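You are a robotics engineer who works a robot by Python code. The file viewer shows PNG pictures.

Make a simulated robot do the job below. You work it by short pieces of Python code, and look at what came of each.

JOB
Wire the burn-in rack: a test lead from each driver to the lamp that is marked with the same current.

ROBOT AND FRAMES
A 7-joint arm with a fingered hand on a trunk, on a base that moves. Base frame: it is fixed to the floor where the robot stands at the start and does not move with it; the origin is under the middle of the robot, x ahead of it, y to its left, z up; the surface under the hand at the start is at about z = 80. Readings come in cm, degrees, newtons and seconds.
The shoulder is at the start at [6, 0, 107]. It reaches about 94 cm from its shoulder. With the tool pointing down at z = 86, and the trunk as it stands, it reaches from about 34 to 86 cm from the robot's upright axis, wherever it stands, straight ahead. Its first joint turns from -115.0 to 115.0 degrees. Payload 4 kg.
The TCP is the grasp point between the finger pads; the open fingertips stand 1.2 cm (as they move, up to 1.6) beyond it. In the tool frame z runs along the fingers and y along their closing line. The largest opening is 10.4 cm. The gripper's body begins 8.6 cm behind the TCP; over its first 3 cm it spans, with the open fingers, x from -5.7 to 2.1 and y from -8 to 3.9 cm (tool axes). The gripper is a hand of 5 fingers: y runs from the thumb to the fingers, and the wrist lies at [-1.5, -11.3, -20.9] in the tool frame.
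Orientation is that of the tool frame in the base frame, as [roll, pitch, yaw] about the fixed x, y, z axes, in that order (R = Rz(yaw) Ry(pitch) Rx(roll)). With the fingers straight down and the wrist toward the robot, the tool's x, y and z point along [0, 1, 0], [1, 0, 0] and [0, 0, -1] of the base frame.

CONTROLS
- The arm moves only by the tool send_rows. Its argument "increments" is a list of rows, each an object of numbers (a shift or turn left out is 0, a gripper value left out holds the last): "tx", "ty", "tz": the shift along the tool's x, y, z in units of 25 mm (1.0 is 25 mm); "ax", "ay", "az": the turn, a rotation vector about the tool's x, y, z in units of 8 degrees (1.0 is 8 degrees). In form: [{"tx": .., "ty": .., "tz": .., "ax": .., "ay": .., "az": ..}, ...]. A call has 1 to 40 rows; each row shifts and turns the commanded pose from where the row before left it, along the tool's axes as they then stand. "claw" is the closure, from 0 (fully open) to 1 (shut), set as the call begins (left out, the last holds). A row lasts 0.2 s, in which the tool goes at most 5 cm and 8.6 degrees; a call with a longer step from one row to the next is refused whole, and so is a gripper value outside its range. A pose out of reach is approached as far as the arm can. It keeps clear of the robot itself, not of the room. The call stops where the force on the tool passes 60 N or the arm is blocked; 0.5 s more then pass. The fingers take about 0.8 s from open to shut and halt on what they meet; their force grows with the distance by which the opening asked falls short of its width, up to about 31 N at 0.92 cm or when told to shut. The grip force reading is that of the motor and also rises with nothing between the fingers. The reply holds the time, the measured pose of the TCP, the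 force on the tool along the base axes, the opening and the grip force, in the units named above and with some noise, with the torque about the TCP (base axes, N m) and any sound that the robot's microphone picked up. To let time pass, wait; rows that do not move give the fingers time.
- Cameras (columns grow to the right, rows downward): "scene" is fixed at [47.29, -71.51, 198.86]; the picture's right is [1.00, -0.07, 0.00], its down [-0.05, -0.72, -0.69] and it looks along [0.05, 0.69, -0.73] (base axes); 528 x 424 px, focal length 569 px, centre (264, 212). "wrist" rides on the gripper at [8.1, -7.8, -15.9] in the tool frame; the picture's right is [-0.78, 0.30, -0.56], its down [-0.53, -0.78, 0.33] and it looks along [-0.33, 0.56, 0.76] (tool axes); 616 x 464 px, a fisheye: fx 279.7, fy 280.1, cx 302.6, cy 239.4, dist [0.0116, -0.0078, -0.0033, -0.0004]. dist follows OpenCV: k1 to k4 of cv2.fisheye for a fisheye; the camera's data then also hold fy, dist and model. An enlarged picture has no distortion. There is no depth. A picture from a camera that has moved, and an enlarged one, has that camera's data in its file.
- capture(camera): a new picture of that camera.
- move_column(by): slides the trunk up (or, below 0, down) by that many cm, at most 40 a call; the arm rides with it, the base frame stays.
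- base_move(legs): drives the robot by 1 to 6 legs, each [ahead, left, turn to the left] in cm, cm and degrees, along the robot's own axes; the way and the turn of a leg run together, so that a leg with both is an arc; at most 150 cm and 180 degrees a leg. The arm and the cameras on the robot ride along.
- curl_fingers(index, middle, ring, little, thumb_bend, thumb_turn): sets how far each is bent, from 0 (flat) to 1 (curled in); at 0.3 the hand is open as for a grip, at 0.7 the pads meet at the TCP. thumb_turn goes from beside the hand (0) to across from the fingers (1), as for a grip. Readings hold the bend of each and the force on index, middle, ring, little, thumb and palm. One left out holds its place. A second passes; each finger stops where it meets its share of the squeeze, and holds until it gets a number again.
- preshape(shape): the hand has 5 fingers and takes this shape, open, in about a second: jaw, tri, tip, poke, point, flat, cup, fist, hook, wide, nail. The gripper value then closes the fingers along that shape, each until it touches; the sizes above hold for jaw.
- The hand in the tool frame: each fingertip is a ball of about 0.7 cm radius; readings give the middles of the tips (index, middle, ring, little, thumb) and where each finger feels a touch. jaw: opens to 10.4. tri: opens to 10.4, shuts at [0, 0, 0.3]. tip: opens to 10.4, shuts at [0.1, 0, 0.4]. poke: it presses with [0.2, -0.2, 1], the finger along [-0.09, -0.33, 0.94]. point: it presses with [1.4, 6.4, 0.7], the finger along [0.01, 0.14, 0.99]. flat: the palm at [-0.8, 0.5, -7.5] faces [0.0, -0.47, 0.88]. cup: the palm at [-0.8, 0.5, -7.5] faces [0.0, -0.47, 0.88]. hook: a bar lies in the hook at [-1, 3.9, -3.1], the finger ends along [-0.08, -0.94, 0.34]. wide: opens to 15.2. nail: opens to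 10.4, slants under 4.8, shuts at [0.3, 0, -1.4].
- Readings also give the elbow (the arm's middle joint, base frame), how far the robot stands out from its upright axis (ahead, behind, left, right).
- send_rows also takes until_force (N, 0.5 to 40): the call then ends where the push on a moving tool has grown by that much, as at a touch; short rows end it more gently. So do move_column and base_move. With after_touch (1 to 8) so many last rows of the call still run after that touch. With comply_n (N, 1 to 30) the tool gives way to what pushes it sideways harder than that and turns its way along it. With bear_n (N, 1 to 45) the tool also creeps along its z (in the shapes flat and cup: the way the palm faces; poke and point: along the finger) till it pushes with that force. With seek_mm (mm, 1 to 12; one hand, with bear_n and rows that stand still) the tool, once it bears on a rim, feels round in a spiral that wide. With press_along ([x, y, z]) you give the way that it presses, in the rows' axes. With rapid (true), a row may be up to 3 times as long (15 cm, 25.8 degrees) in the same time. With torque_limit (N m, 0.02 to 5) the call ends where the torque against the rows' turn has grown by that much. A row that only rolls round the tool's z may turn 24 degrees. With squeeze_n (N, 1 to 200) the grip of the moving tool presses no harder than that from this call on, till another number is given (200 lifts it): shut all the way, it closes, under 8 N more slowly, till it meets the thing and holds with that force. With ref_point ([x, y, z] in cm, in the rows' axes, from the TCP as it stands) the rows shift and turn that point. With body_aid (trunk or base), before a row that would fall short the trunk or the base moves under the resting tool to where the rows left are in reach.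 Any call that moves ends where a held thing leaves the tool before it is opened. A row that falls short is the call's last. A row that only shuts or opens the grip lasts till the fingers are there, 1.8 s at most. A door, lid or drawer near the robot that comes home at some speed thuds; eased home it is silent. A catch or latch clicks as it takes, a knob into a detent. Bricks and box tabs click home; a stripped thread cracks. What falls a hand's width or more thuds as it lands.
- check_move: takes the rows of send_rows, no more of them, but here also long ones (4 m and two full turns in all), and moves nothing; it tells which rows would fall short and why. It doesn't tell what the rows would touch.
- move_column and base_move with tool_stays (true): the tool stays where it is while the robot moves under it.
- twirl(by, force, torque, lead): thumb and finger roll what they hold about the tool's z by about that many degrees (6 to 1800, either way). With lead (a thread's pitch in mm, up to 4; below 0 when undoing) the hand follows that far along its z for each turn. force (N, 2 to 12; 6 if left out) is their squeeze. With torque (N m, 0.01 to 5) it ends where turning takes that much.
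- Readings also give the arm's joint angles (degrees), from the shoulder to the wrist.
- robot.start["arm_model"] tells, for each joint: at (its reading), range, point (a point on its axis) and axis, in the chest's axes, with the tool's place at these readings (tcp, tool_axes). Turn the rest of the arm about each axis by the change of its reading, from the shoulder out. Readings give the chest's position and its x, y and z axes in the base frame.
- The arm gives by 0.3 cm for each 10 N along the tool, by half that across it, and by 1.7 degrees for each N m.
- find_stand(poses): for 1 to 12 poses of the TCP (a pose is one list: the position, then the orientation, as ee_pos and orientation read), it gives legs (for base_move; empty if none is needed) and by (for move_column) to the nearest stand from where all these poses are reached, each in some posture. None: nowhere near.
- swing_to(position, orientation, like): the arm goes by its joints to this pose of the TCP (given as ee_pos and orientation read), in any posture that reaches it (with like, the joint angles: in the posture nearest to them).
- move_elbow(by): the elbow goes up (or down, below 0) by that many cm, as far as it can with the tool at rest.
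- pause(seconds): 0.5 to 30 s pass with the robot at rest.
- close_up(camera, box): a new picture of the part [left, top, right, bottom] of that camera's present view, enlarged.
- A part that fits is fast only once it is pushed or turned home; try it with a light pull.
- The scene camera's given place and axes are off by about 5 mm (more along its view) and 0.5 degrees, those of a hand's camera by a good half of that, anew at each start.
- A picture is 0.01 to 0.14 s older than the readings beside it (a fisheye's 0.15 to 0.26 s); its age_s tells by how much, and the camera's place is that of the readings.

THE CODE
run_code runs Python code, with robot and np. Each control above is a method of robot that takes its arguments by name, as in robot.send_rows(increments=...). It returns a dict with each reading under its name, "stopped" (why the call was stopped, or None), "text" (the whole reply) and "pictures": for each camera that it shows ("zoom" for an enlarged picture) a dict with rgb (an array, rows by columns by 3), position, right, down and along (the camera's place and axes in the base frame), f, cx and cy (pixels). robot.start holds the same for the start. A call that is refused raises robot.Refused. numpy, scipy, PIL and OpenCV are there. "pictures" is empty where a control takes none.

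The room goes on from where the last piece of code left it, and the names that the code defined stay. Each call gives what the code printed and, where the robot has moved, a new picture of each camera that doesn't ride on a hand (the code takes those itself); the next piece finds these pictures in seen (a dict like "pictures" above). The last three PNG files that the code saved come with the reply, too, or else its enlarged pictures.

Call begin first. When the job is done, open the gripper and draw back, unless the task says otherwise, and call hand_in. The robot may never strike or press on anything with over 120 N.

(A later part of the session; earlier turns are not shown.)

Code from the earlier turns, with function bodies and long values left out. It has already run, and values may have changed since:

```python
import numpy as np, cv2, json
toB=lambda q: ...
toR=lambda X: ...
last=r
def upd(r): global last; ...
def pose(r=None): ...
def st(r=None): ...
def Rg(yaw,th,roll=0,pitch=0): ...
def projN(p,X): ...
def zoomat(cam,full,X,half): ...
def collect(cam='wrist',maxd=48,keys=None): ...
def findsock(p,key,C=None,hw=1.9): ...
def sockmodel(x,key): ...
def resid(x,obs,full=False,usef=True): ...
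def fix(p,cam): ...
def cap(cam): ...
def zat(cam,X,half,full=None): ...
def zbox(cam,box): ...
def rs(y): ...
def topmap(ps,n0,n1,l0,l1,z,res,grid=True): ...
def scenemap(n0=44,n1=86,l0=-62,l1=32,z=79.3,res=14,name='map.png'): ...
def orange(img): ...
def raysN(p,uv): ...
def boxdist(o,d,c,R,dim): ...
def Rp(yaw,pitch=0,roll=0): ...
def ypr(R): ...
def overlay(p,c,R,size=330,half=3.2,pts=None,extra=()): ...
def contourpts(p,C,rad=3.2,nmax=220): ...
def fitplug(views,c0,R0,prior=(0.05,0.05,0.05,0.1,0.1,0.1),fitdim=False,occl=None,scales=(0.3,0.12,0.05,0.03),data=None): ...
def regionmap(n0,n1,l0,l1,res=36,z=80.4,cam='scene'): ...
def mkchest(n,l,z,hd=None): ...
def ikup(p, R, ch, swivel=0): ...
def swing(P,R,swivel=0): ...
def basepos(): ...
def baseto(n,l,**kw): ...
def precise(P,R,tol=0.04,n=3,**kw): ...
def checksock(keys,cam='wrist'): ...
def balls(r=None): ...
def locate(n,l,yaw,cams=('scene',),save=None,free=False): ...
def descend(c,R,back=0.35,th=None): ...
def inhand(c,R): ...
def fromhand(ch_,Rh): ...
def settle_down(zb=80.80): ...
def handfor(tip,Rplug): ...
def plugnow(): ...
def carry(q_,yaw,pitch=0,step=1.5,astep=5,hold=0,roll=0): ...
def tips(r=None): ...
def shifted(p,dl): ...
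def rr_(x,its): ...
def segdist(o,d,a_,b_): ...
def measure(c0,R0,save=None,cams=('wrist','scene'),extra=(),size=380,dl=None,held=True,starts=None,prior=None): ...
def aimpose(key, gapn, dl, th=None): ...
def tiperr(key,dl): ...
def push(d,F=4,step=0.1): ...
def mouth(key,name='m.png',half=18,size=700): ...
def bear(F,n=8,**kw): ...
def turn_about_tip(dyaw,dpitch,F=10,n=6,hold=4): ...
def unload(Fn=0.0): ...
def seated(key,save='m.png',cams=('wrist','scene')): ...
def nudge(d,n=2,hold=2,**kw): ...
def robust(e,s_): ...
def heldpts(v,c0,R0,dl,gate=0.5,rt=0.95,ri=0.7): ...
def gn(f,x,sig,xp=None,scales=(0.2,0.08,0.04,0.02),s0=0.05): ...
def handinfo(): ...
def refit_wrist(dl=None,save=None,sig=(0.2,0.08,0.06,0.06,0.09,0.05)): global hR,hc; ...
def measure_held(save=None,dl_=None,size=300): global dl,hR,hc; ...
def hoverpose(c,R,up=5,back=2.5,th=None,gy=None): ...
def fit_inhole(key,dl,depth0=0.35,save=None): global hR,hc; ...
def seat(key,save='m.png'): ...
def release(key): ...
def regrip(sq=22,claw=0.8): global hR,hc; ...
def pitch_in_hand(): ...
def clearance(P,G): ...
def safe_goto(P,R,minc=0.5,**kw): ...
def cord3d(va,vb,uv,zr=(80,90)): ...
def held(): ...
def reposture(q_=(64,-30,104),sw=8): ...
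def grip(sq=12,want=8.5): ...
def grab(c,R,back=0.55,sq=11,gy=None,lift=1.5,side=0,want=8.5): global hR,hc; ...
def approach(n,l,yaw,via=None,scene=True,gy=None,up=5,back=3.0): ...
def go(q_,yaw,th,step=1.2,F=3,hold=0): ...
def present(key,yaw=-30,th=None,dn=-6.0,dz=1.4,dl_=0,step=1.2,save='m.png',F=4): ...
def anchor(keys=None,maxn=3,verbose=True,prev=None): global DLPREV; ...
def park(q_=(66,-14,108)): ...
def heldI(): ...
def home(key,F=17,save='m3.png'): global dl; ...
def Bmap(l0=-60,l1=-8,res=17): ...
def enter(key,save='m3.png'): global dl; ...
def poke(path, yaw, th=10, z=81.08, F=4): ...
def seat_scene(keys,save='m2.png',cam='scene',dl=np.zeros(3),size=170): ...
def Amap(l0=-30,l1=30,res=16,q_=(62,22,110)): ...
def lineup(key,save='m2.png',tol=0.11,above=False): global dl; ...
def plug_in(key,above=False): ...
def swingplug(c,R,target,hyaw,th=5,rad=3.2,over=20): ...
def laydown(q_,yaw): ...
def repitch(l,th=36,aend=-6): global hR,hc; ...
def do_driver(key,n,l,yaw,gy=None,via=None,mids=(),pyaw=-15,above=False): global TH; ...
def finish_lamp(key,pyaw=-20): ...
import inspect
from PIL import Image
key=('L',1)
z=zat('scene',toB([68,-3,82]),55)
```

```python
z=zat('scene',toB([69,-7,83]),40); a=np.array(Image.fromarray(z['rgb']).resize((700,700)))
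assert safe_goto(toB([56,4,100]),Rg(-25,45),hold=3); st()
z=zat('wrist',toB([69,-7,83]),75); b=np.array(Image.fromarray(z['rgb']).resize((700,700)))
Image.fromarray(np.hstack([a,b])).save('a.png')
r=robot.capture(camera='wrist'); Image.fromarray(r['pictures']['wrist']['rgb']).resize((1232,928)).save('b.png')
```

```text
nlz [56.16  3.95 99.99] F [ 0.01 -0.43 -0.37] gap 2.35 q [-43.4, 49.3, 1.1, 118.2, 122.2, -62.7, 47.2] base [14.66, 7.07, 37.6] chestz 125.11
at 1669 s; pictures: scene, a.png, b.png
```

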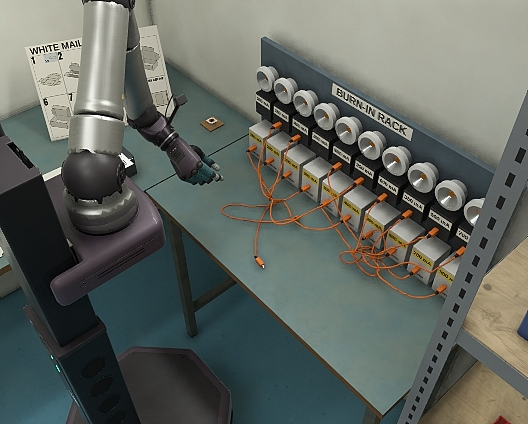

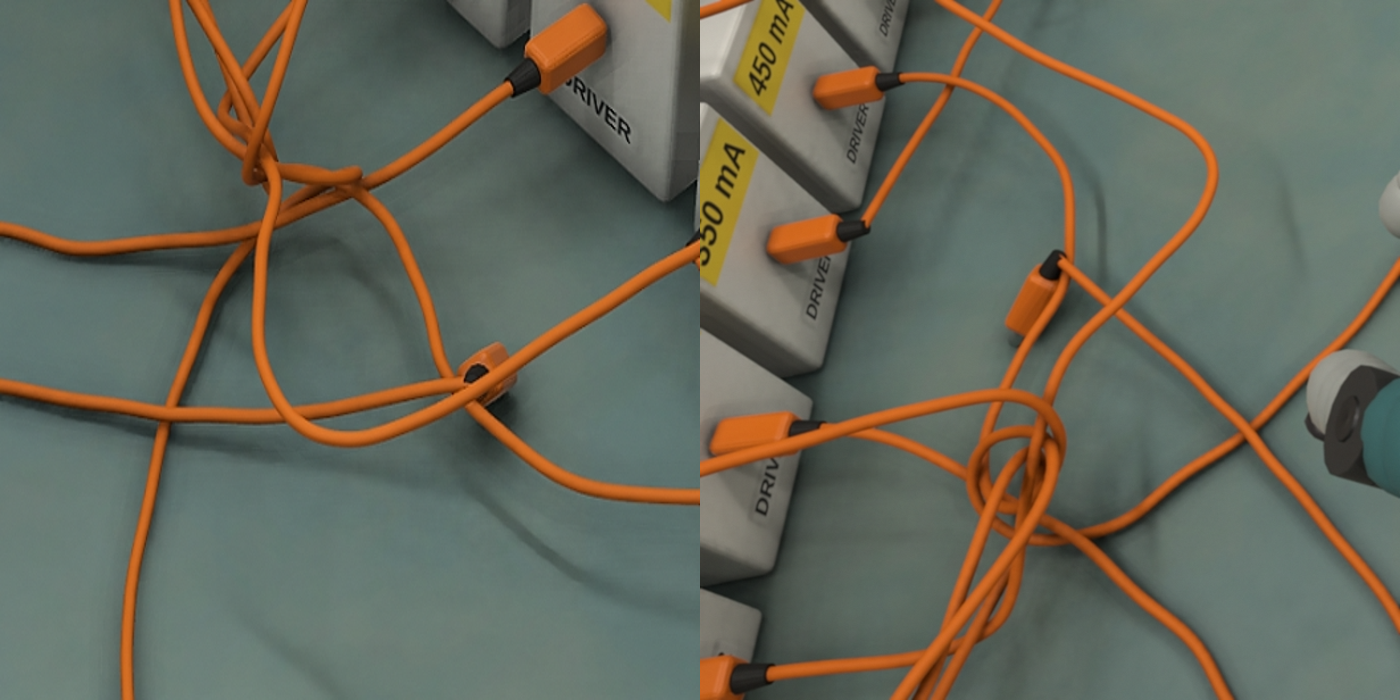

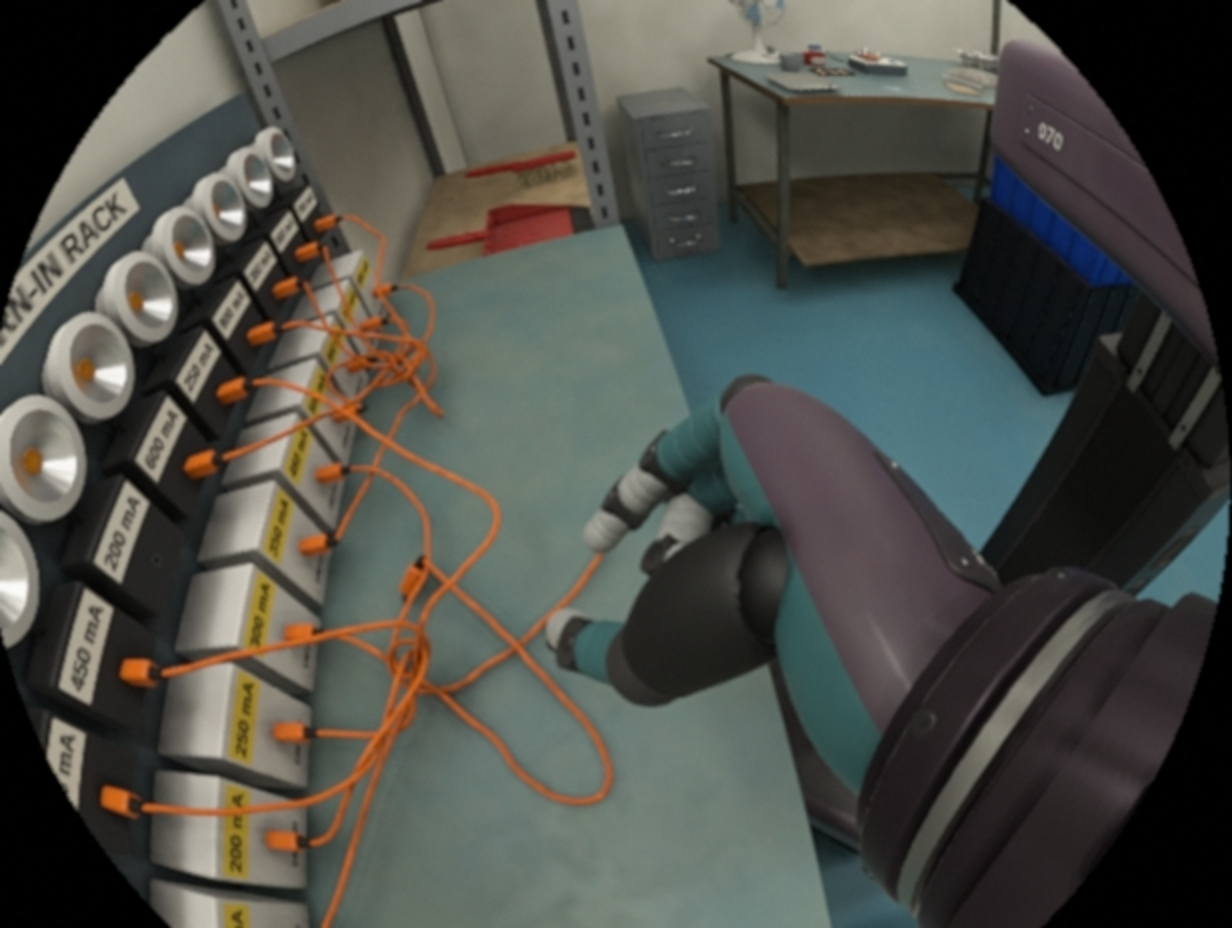

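```python
zs=zat('scene',toB([66,-4,83]),55); zw=zat('wrist',toB([66,-4,83]),110)
print(zs['rgb'].shape,zw['rgb'].shape,zs['f'],zw['f'],zs['cx'],zw['cx'])
Image.fromarray(zs['rgb']).resize((900,900)).save('a.png'); Image.fromarray(zw['rgb']).resize((900,900)).save('b.png')
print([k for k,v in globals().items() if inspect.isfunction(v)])
```

```text
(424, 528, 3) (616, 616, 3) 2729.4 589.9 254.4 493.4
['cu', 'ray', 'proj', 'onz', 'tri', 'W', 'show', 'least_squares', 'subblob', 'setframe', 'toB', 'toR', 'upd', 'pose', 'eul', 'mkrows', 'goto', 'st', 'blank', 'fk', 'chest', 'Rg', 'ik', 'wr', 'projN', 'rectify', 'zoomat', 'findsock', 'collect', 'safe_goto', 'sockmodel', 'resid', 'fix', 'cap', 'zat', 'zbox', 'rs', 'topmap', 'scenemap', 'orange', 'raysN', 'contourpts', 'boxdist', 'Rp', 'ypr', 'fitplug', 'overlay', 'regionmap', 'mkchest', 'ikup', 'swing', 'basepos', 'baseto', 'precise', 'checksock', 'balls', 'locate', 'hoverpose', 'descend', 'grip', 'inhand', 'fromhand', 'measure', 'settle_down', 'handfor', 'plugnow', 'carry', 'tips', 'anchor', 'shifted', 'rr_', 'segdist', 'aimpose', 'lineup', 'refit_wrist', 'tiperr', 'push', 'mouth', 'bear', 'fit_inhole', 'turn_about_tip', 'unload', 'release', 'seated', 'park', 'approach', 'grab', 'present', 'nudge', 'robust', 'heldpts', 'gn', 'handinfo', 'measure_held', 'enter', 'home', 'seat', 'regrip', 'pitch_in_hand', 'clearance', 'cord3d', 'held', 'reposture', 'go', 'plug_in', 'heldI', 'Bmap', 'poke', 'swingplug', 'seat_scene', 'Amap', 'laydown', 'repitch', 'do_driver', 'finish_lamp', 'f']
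at 1669 s; pictures: a.png, b.png
```

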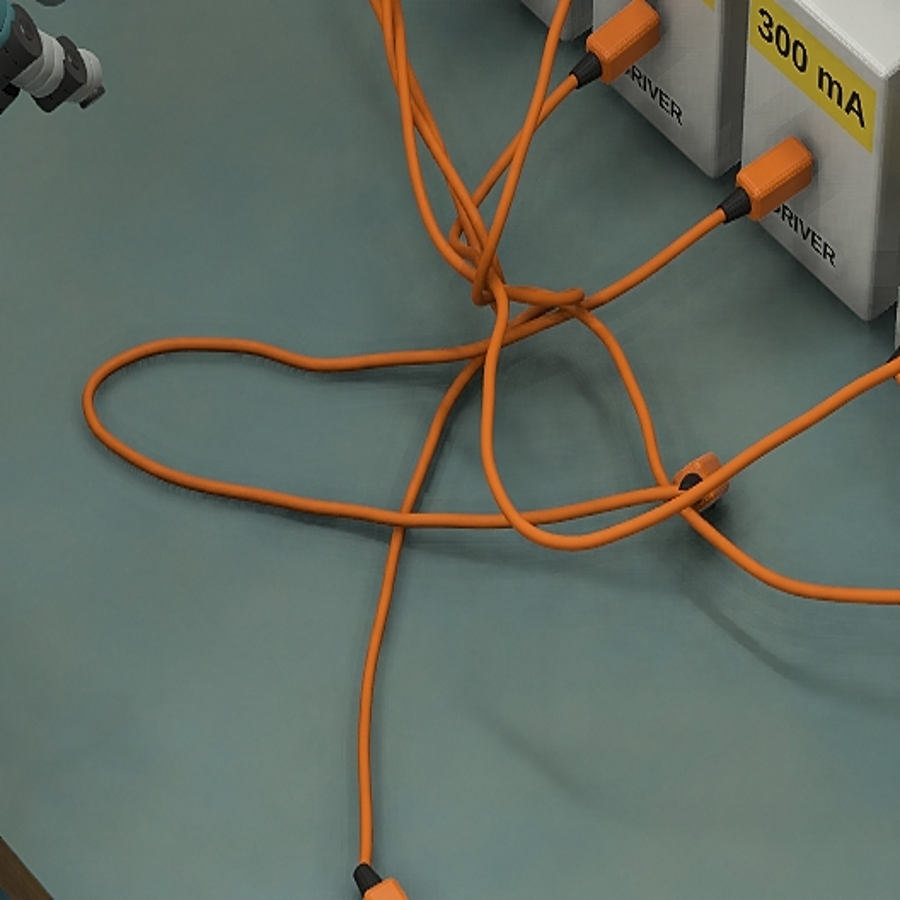

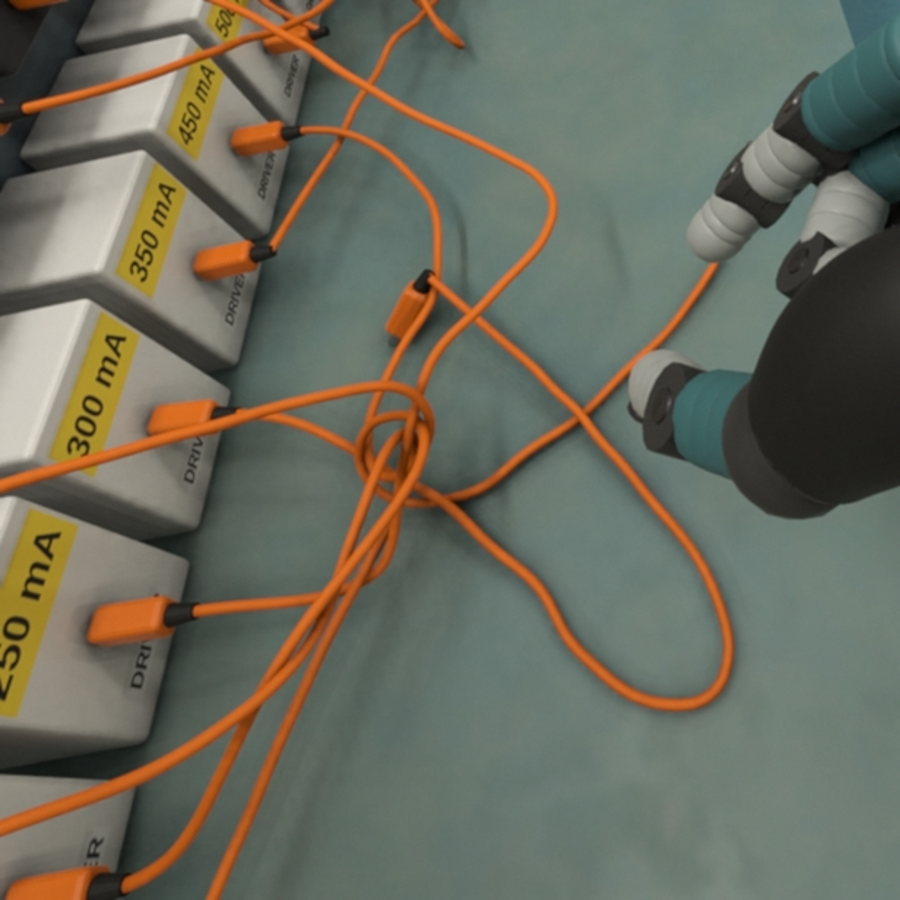

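```python
def c3(pa,pb):
    # pa: polyline in scene zoom (900x900 display), pb: points in the wrist zoom
    sa=np.array([zs['rgb'].shape[1],zs['rgb'].shape[0]])/900; sb=zw['rgb'].shape[0]/900
    def rd(v,u): 
        d=np.array(v['along'])+np.array(v['right'])*(u[0]-v['cx'])/v['f']+np.array(v['down'])*(u[1]-v['cy'])/v['f']; return d/np.linalg.norm(d)
    pa=np.array(pa,float)*sa; t=np.linspace(0,len(pa)-1,400); A=np.c_[np.interp(t,range(len(pa)),pa[:,0]),np.interp(t,range(len(pa)),pa[:,1])]
    o1=np.array(zs['position']); o2=np.array(zw['position'])
    for q in pb:
        d2=rd(zw,np.array(q)*sb); best=None
        for u in A:
            d1=rd(zs,u); x=np.linalg.lstsq(np.c_[d1,-d2],o2-o1,rcond=None)[0]; X1=o1+x[0]*d1; X2=o2+x[1]*d2; e=np.linalg.norm(X1-X2)
            if best is None or e<best[0]: best=(e,(X1+X2)/2)
        print(q,toR(best[1]),round(best[0],2))
print('A3 right leg')
c3([(690,485),(660,493),(560,514),(480,521),(400,519),(300,503),(200,486),(130,461),(95,430)],[(432,279),(478,320),(530,367),(580,412),(630,474),(680,535),(720,610)])
print('L5')
c3([(900,360),(800,420),(700,495),(620,536),(560,543),(520,522),(495,480),(487,420),(492,350),(500,300)],[(370,88),(450,131),(530,170),(552,205),(530,255),(478,312),(440,350),(423,385)])
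print('D5')
c3([(900,598),(820,594),(760,570),(700,520),(662,480),(640,400),(610,340),(580,308)],[(400,163),(437,225),(436,280),(410,335),(380,390)])
```

```text
A3 right leg
(432, 279) [70.89 -9.72 82.79] 0.0
(478, 320) [68.91 -7.61 81.74] 0.02
(530, 367) [66.63 -5.1  80.88] 0.0
(580, 412) [64.4  -2.61 80.56] 0.01
(630, 474) [62.4   0.42 80.21] 0.0
(680, 535) [60.56  3.16 79.95] 0.01
(720, 610) [59.29  6.13 79.87] 0.0
L5
(370, 88) [ 71.04 -15.66  90.28] 0.03
(450, 131) [ 68.02 -13.99  88.14] 0.01
(530, 170) [ 64.59 -11.72  86.9 ] 0.0
(552, 205) [63.74 -9.75 86.6 ] 0.13
(530, 255) [65.46 -8.89 84.32] 0.0
(478, 312) [69.22 -8.46 81.04] 0.0
(440, 350) [68.32 -3.62 86.71] 0.0
(423, 385) [73.33 -6.88 77.77] 0.01
D5
(400, 163) [ 73.19 -17.33  83.02] 0.01
(437, 225) [ 69.27 -10.36  86.05] 0.0
(436, 280) [70.59 -9.44 83.1 ] 0.11
(410, 335) [74.36 -9.94 77.71] 0.0
(380, 390) [78.19 -9.49 73.18] 0.0
at 1669 s; pictures: none, as the robot has not moved
```

```python
cc=toB([66.7,-5.15,80.63]); Rc=Rp(-48)
upd(robot.send_rows(increments=[{}]*3,claw=0.83))
P,G=hoverpose(cc,Rc,up=9,back=8,th=39); assert safe_goto(P,G,step=2)
P,G=hoverpose(cc,Rc,up=3.5,back=2.5,th=39); r=safe_goto(P,G,step=1,until_force=3,hold=2); st()
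P,G=hoverpose(cc,Rc,up=1.8,back=0.3,th=39); r=safe_goto(P,G,step=0.6,until_force=3,hold=3); st()
print([toR(b) for b in balls()],last['finger forces'])
a=zat('wrist',pose()[0],80)['rgb']; b=zat('scene',pose()[0],35)['rgb']
Image.fromarray(a).save('a.png'); Image.fromarray(b).save('b.png')
```

```text
nlz [65.04 -2.68 84.39] F [0.07 0.07 0.37] gap 1.52 q [-24.0, 77.3, -0.4, 83.7, 132.5, -62.5, 35.5] base [14.66, 7.07, 37.6] chestz 125.19
nlz [66.58 -4.56 82.6 ] F [ 0.28  0.14 -0.48] gap 1.52 q [-22.2, 80.7, -2.1, 79.6, 132.6, -61.7, 32.4] base [14.66, 7.07, 37.6] chestz 125.35
[array([65.48, -5.85, 82.34]), array([67.89, -3.53, 82.34])] [0.1, 0.0, 0.0, 0.0, 0.0, 0.1]
at 1678 s; pictures: scene, a.png, b.png
```

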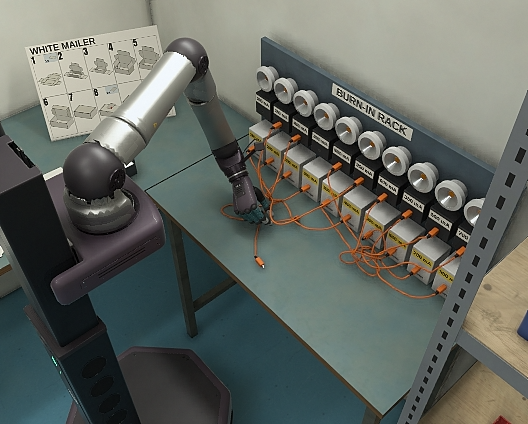

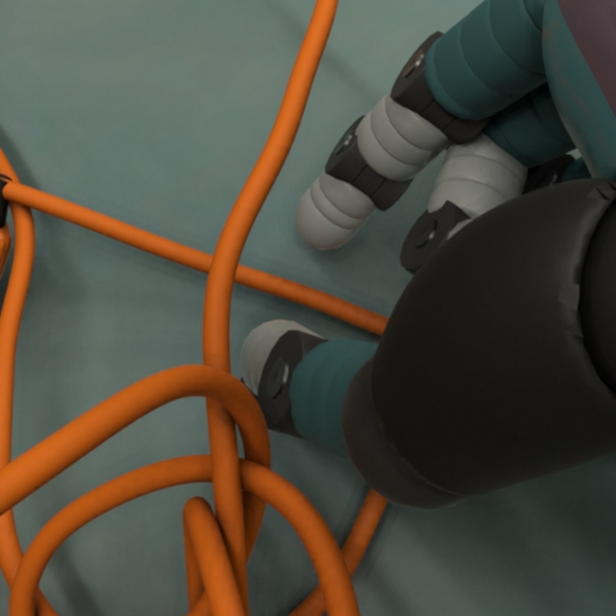

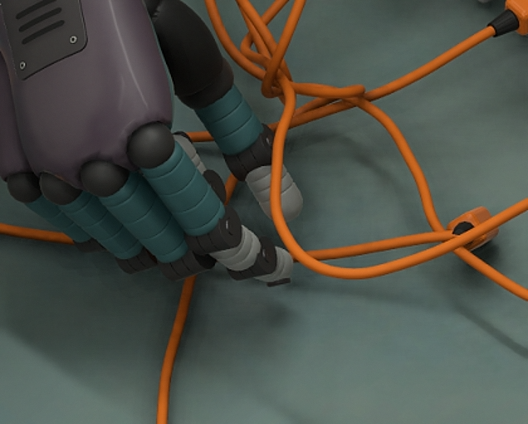

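```python
P,G=hoverpose(cc,Rc,up=0.6,back=0.0,th=39); r=safe_goto(P,G,step=0.3,until_force=3,hold=3); st()
print([toR(b) for b in balls()],last['finger forces'])
a=zat('wrist',pose()[0],50)['rgb']; b=zat('scene',pose()[0],22)['rgb']
Image.fromarray(a).save('a.png'); Image.fromarray(b).save('b.png')
zs2=zat('scene',pose()[0],35); zw2=zat('wrist',pose()[0],80)
```

```text
nlz [66.47 -4.7  81.39] F [-0.42 -0.08  0.6 ] gap 1.52 q [-22.4, 82.5, -2.4, 78.6, 131.8, -60.7, 33.5] base [14.66, 7.07, 37.6] chestz 125.35
[array([65.39, -6.  , 81.11]), array([67.78, -3.66, 81.15])] [0.0, 0.0, 0.1, 0.0, 0.8, 0.0]
at 1680 s; pictures: scene, a.png, b.png
```

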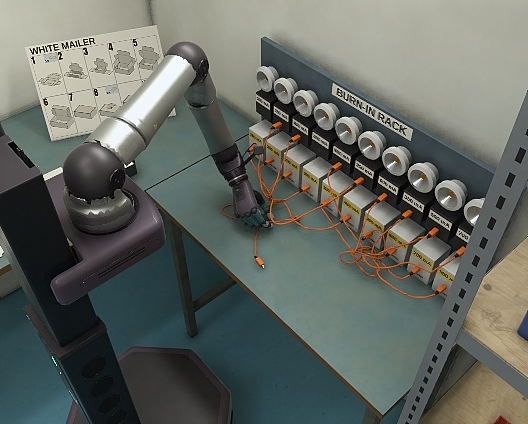

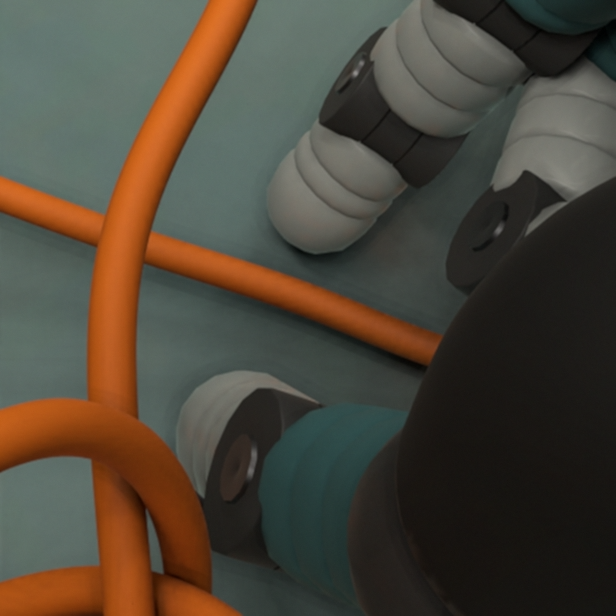

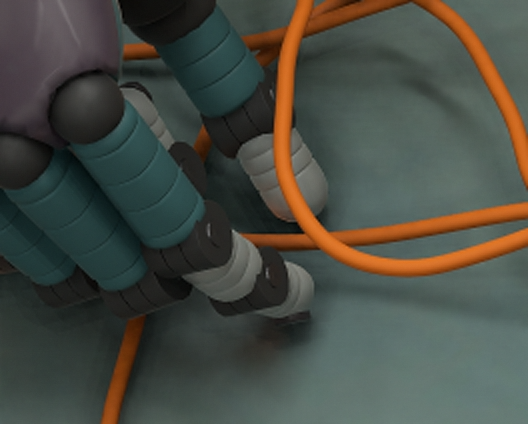

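```python
nudge([0,0,0.08],n=1,hold=1)
r=upd(robot.send_rows(increments=[{}]*6,claw=1.0,squeeze_n=7)); print(r['finger forces'],r['finger_gap'],[toR(b) for b in balls()])
a=zat('wrist',pose()[0],70)['rgb']
nudge([0,0,2.5],n=4,hold=2); print(last['finger forces']); st()
b=zat('wrist',pose()[0]+toB([1.5,-1.5,0]),90)['rgb']
Image.fromarray(np.hstack([a,b])).save('a.png'); Image.fromarray(zat('scene',pose()[0],35)['rgb']).save('b.png')
```

```text
[0.1, 0.1, 0.1, 0.0, 0.0, 0.0] 0.0 [array([66.56, -5.31, 81.1 ]), array([67.39, -4.33, 81.07])]
[0.0, 0.0, 0.0, 0.0, 0.0, 0.1]
nlz [66.29 -4.7  83.85] F [-0.01 -0.26 -0.01] gap 0.0 q [-22.3, 78.4, -2.1, 82.2, 131.6, -61.2, 33.3] base [14.66, 7.07, 37.6] chestz 125.35
at 1685 s; pictures: scene, a.png, b.png
```

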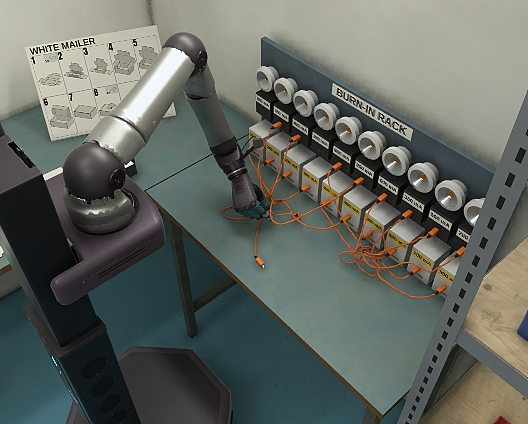

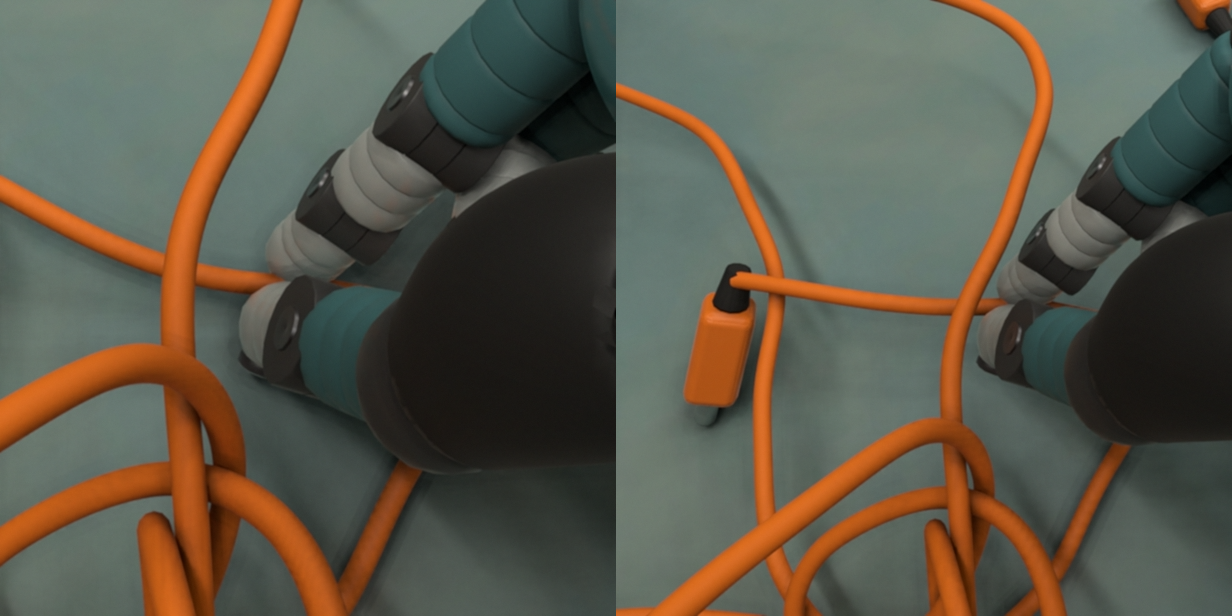

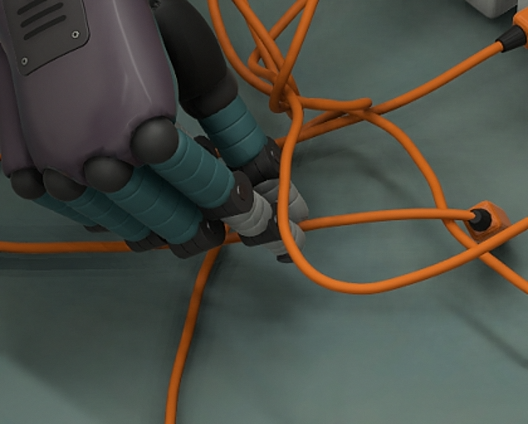

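```python
p,G=pose()
r=safe_goto(toB([64.6,-2.8,86.5]),G,step=0.6,until_force=3); 
r=safe_goto(toB([63,-1,90]),G,step=0.6,until_force=3,hold=2); print(last['finger forces']); st()
b=zat('wrist',pose()[0]+toB([3,-3,-2]),110)['rgb']
Image.fromarray(b).save('a.png'); Image.fromarray(zat('scene',toB([65,-3,85]),50)['rgb']).save('b.png')
```

```text
[0.1, 0.0, 0.0, 0.1, 0.0, 0.1]
nlz [63.1  -0.98 89.87] F [ 0.18 -0.3   0.03] gap 0.0 q [-26.9, 68.1, 0.0, 92.1, 134.6, -64.1, 35.6] base [14.66, 7.07, 37.6] chestz 125.38
at 1690 s; pictures: scene, a.png, b.png
```

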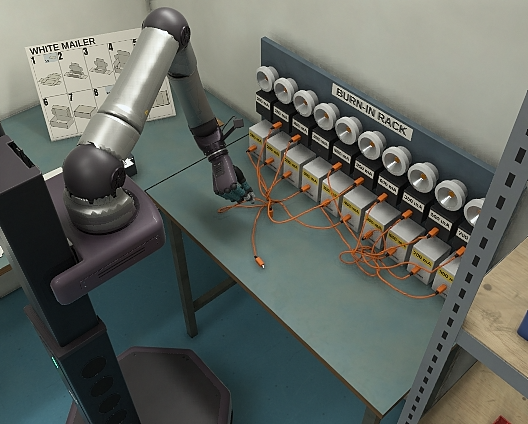

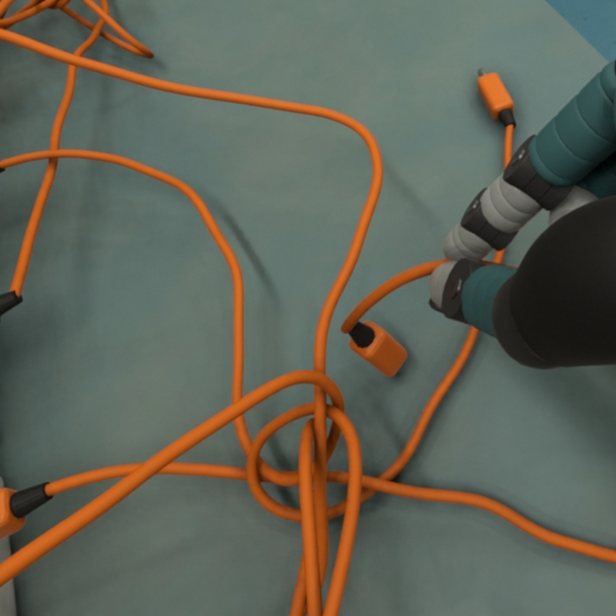

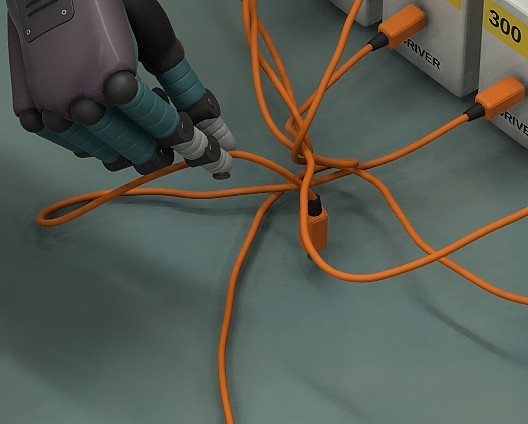

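```python
r=safe_goto(toB([62,1,92.5]),Rg(-45,39),step=0.8,until_force=3)
r=safe_goto(toB([60.5,8,93]),Rg(-30,39),step=0.8,until_force=3)
r=safe_goto(toB([60,14,92.5]),Rg(-12,39),step=0.8,until_force=3,hold=4); print(last['finger forces']); st()
b=zat('wrist',pose()[0]+toB([2,-1,-3]),120)['rgb']
Image.fromarray(b).save('a.png'); Image.fromarray(zat('scene',toB([63,9,85]),55)['rgb']).save('b.png')
```

```text
[0.0, 0.0, 0.0, 0.1, 0.0, 0.0]
nlz [60.11 14.08 92.39] F [ 0.17 -0.16 -0.08] gap 0.0 q [-46.0, 62.4, 4.2, 101.6, 118.6, -61.6, 37.7] base [14.66, 7.07, 37.6] chestz 125.2
at 1701 s; pictures: scene, a.png, b.png
```

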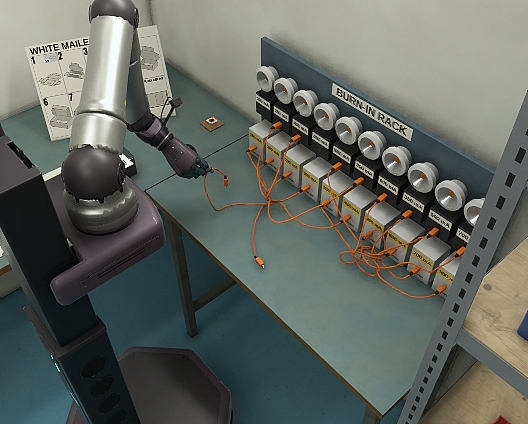

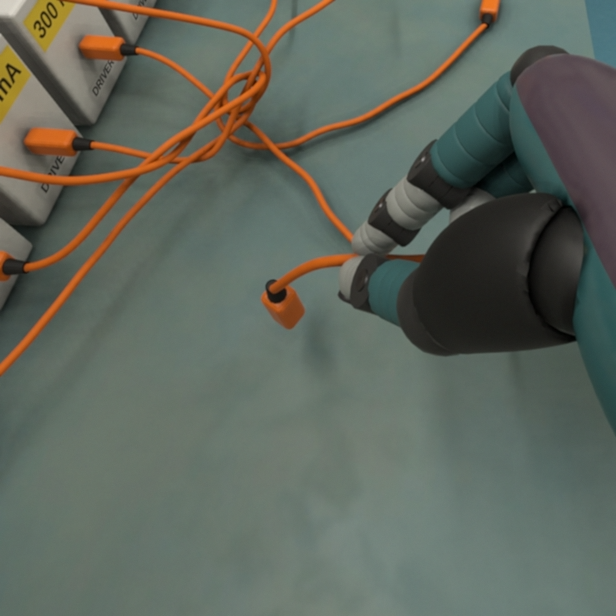

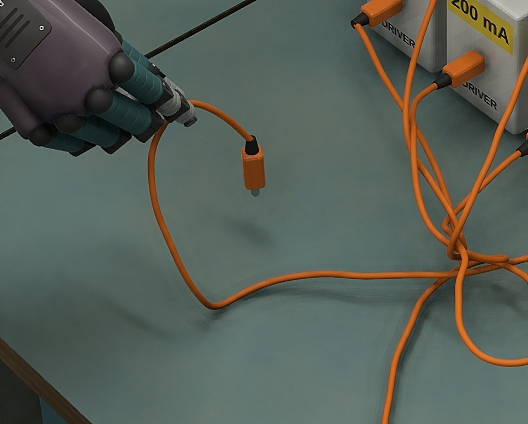

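```python
G=Rg(-8,39)
r=safe_goto(toB([62,16,90]),G,step=0.6,until_force=3,hold=2)
r=safe_goto(toB([61.3,16,87]),G,step=0.4,until_force=3,hold=1)
a=zat('scene',toB([63,13,83]),35)['rgb']
r=safe_goto(toB([58.5,16,84.5]),G,step=0.4,until_force=3,hold=1)
b=zat('scene',toB([63,13,83]),35)['rgb']
r=safe_goto(toB([57,16,82.6]),G,step=0.4,until_force=3,hold=2); st()
c_=zat('scene',toB([63,13,83]),35)['rgb']
Image.fromarray(np.hstack([a,b,c_])).save('b.png')
Image.fromarray(zat('wrist',pose()[0]+toB([3,-1,-1]),120)['rgb']).save('a.png')
```

```text
nlz [57.08 16.05 82.75] F [-0.15 -0.12  0.14] gap 0.0 q [-51.8, 77.8, 3.9, 94.1, 114.8, -58.4, 46.4] base [14.66, 7.07, 37.6] chestz 125.35
at 1710 s; pictures: scene, b.png, a.png
```

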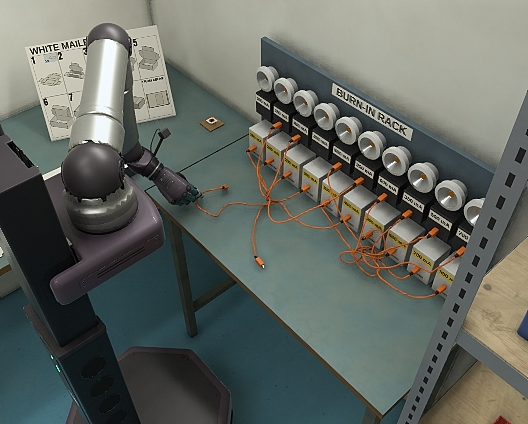

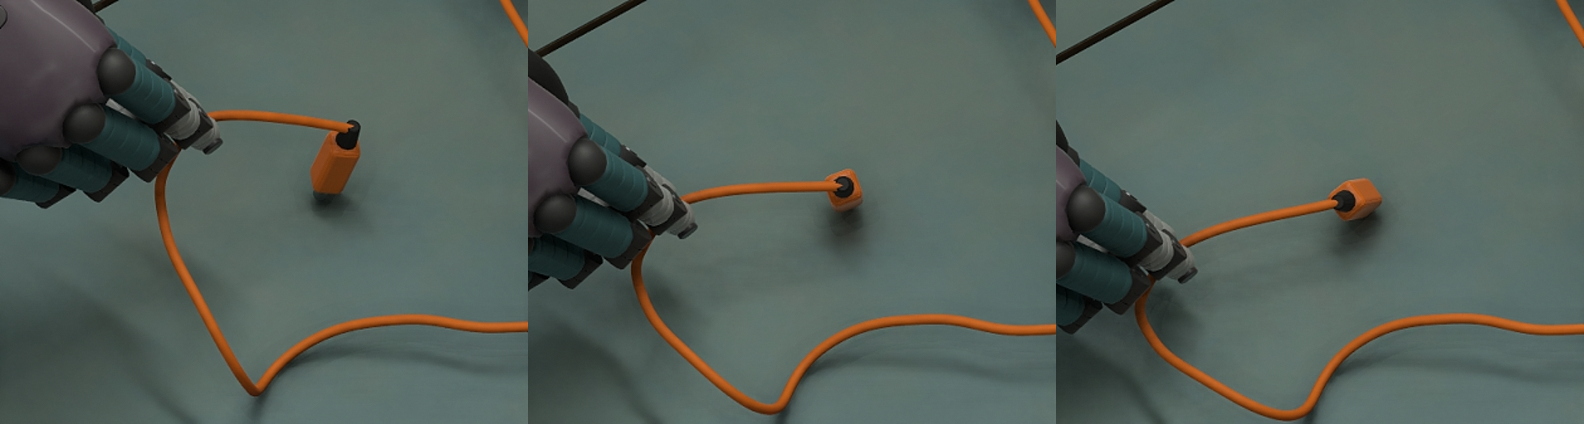

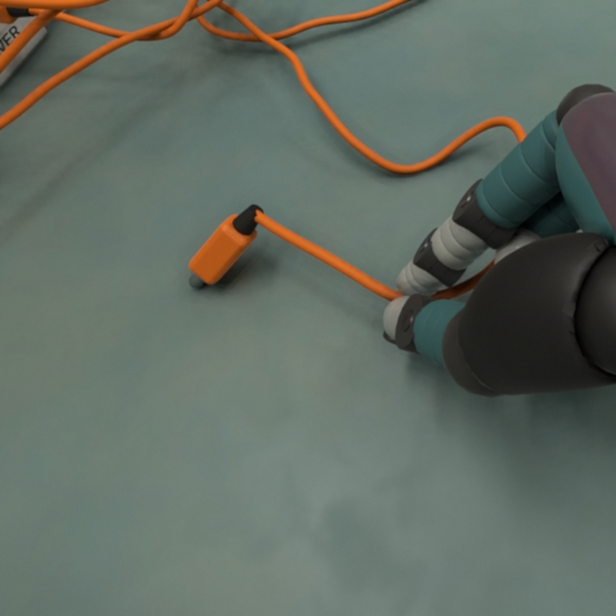

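```python
r=safe_goto(toB([54.5,16.8,81.8]),G,step=0.3,until_force=3,hold=2); st()
a=zat('scene',toB([60,13,82]),35)['rgb']
upd(robot.send_rows(increments=[{}]*5,claw=0.8))
b=zat('scene',toB([60,13,82]),35)['rgb']
nudge(toB([1,0,6]),n=5,hold=2)
c_=zat('scene',toB([60,13,82]),35)['rgb']
Image.fromarray(np.hstack([a,b,c_])).save('b.png')
Image.fromarray(zat('wrist',toB([62,14,81]),110)['rgb']).save('a.png')
```

```text
nlz [54.44 16.77 81.67] F [-0.04  0.17  0.12] gap 0.0 q [-54.2, 79.5, 5.4, 94.2, 115.5, -59.2, 49.4] base [14.66, 7.07, 37.6] chestz 125.35
at 1716 s; pictures: scene, b.png, a.png
```

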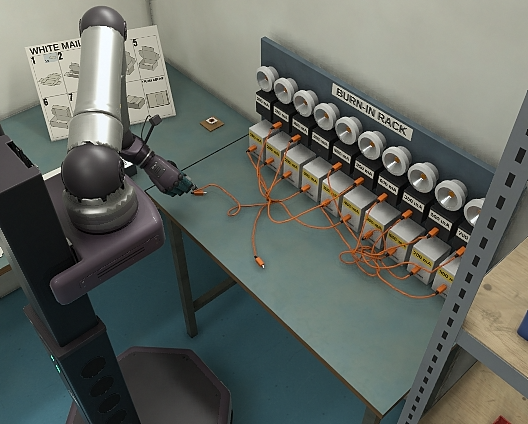

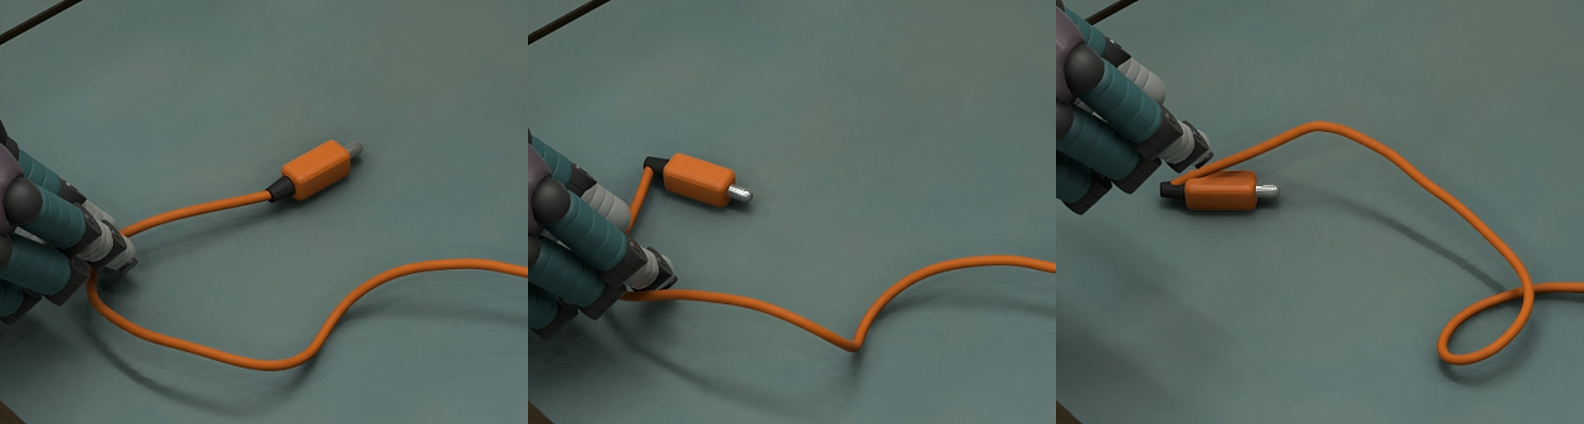

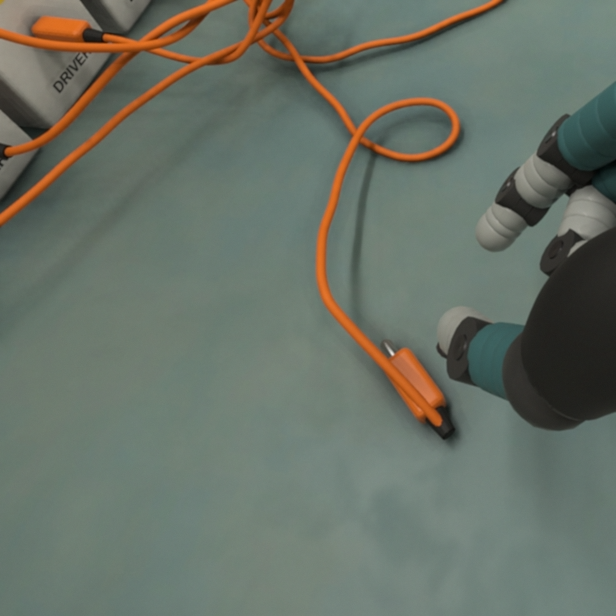

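```python
zw=zat('wrist',toB([57,17.5,81]),70)
assert safe_goto(toB([54,24,98]),Rg(-8,39),hold=2)
Amap(-20,30,18,q_=(58,30,110))
zs=zat('scene',toB([58,16,81]),24); Image.fromarray(zs['rgb']).resize((1056,848)).save('a.png'); Image.fromarray(zw['rgb']).save('b.png')
```

```text
nlz [ 57.83  29.99 109.97] F [0.15 0.74 0.84] gap 2.28 q [-52.2, 44.9, 16.3, 90.4, 125.1, -84.7, 15.6] base [14.66, 7.07, 37.6] chestz 124.72
at 1720 s; pictures: scene, m.png, a.png, b.png
```

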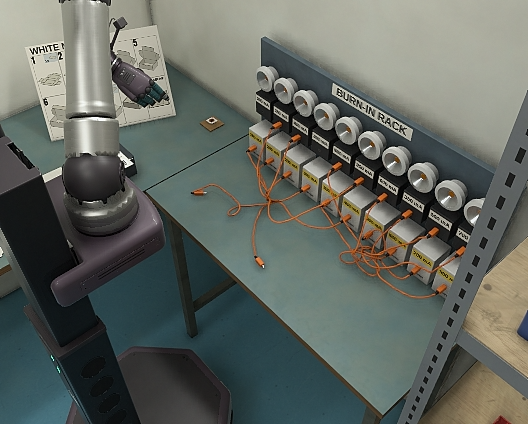

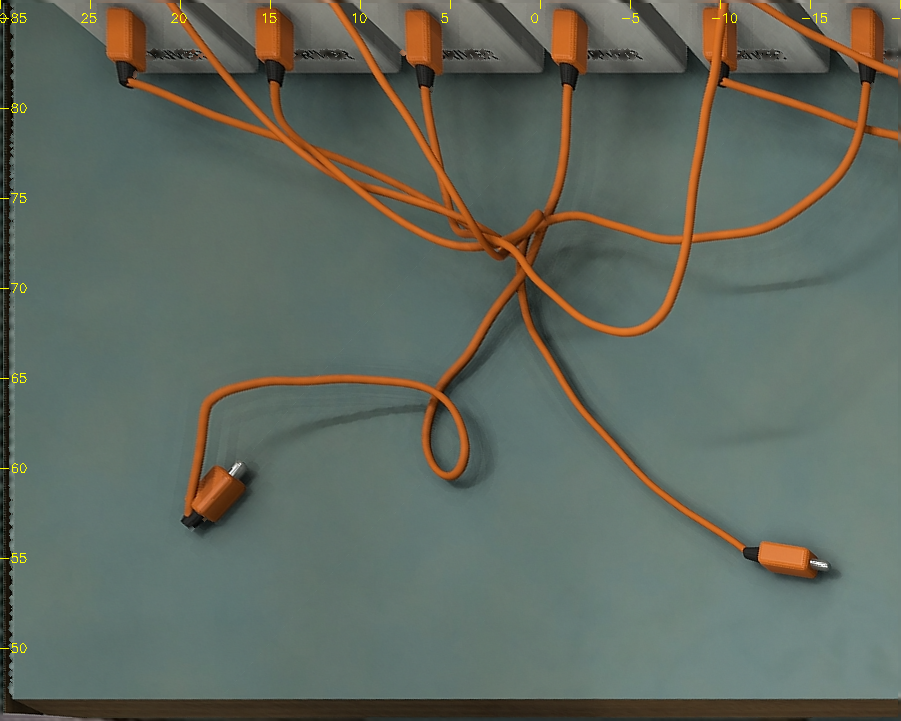

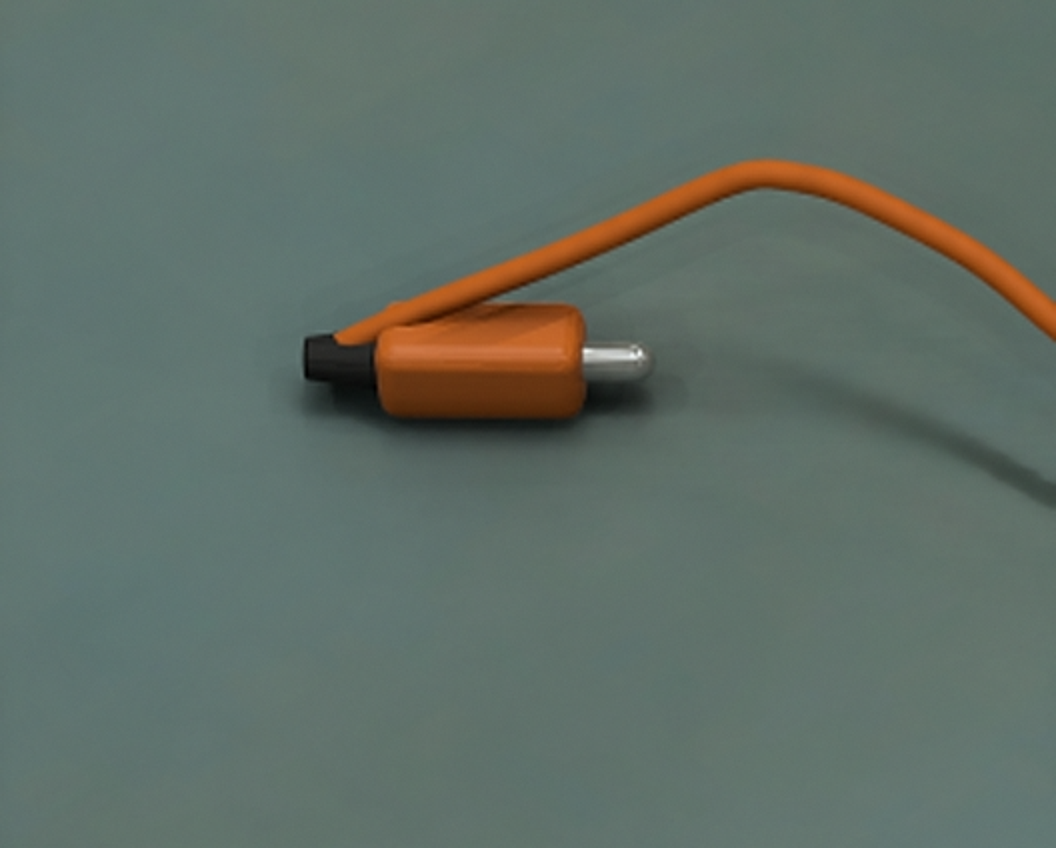

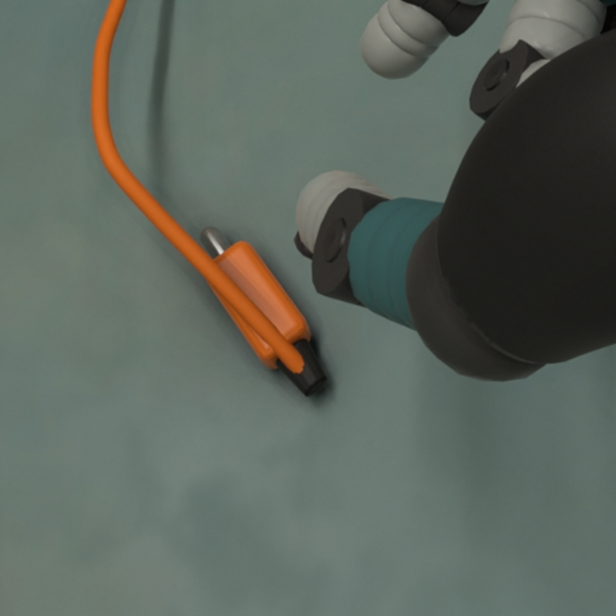

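```python
TH=36; key=('L',0)
c,R=locate(58.5,17.9,-42,save='m2.png')
assert safe_goto(toB([54,22,100]),Rg(-20,37))
if abs(last['joint angles'][2])>18: upd(robot.move_elbow(by=5))
c,R=approach(*toR(c)[:2],ypr(R)[0],scene=False,up=5.5)
Image.fromarray(zat('wrist',c,90)['rgb']).save('b.png')
```

```text
plug [58.59 18.03 80.63] [-42.93  -0.    -0.  ] [(175, 220)]
nlz [56.09 20.63 86.04] F [ 0.31  0.11 -0.22] gap 2.28 q [-44.6, 78.0, 11.4, 72.3, 143.9, -80.1, 40.5] base [14.66, 7.07, 37.6] chestz 124.93
plug [58.55 18.49 80.63] [-42.32  -0.    -0.01] [(181, 220)]
at 1725 s; pictures: scene, m2.png, m.png, b.png
```

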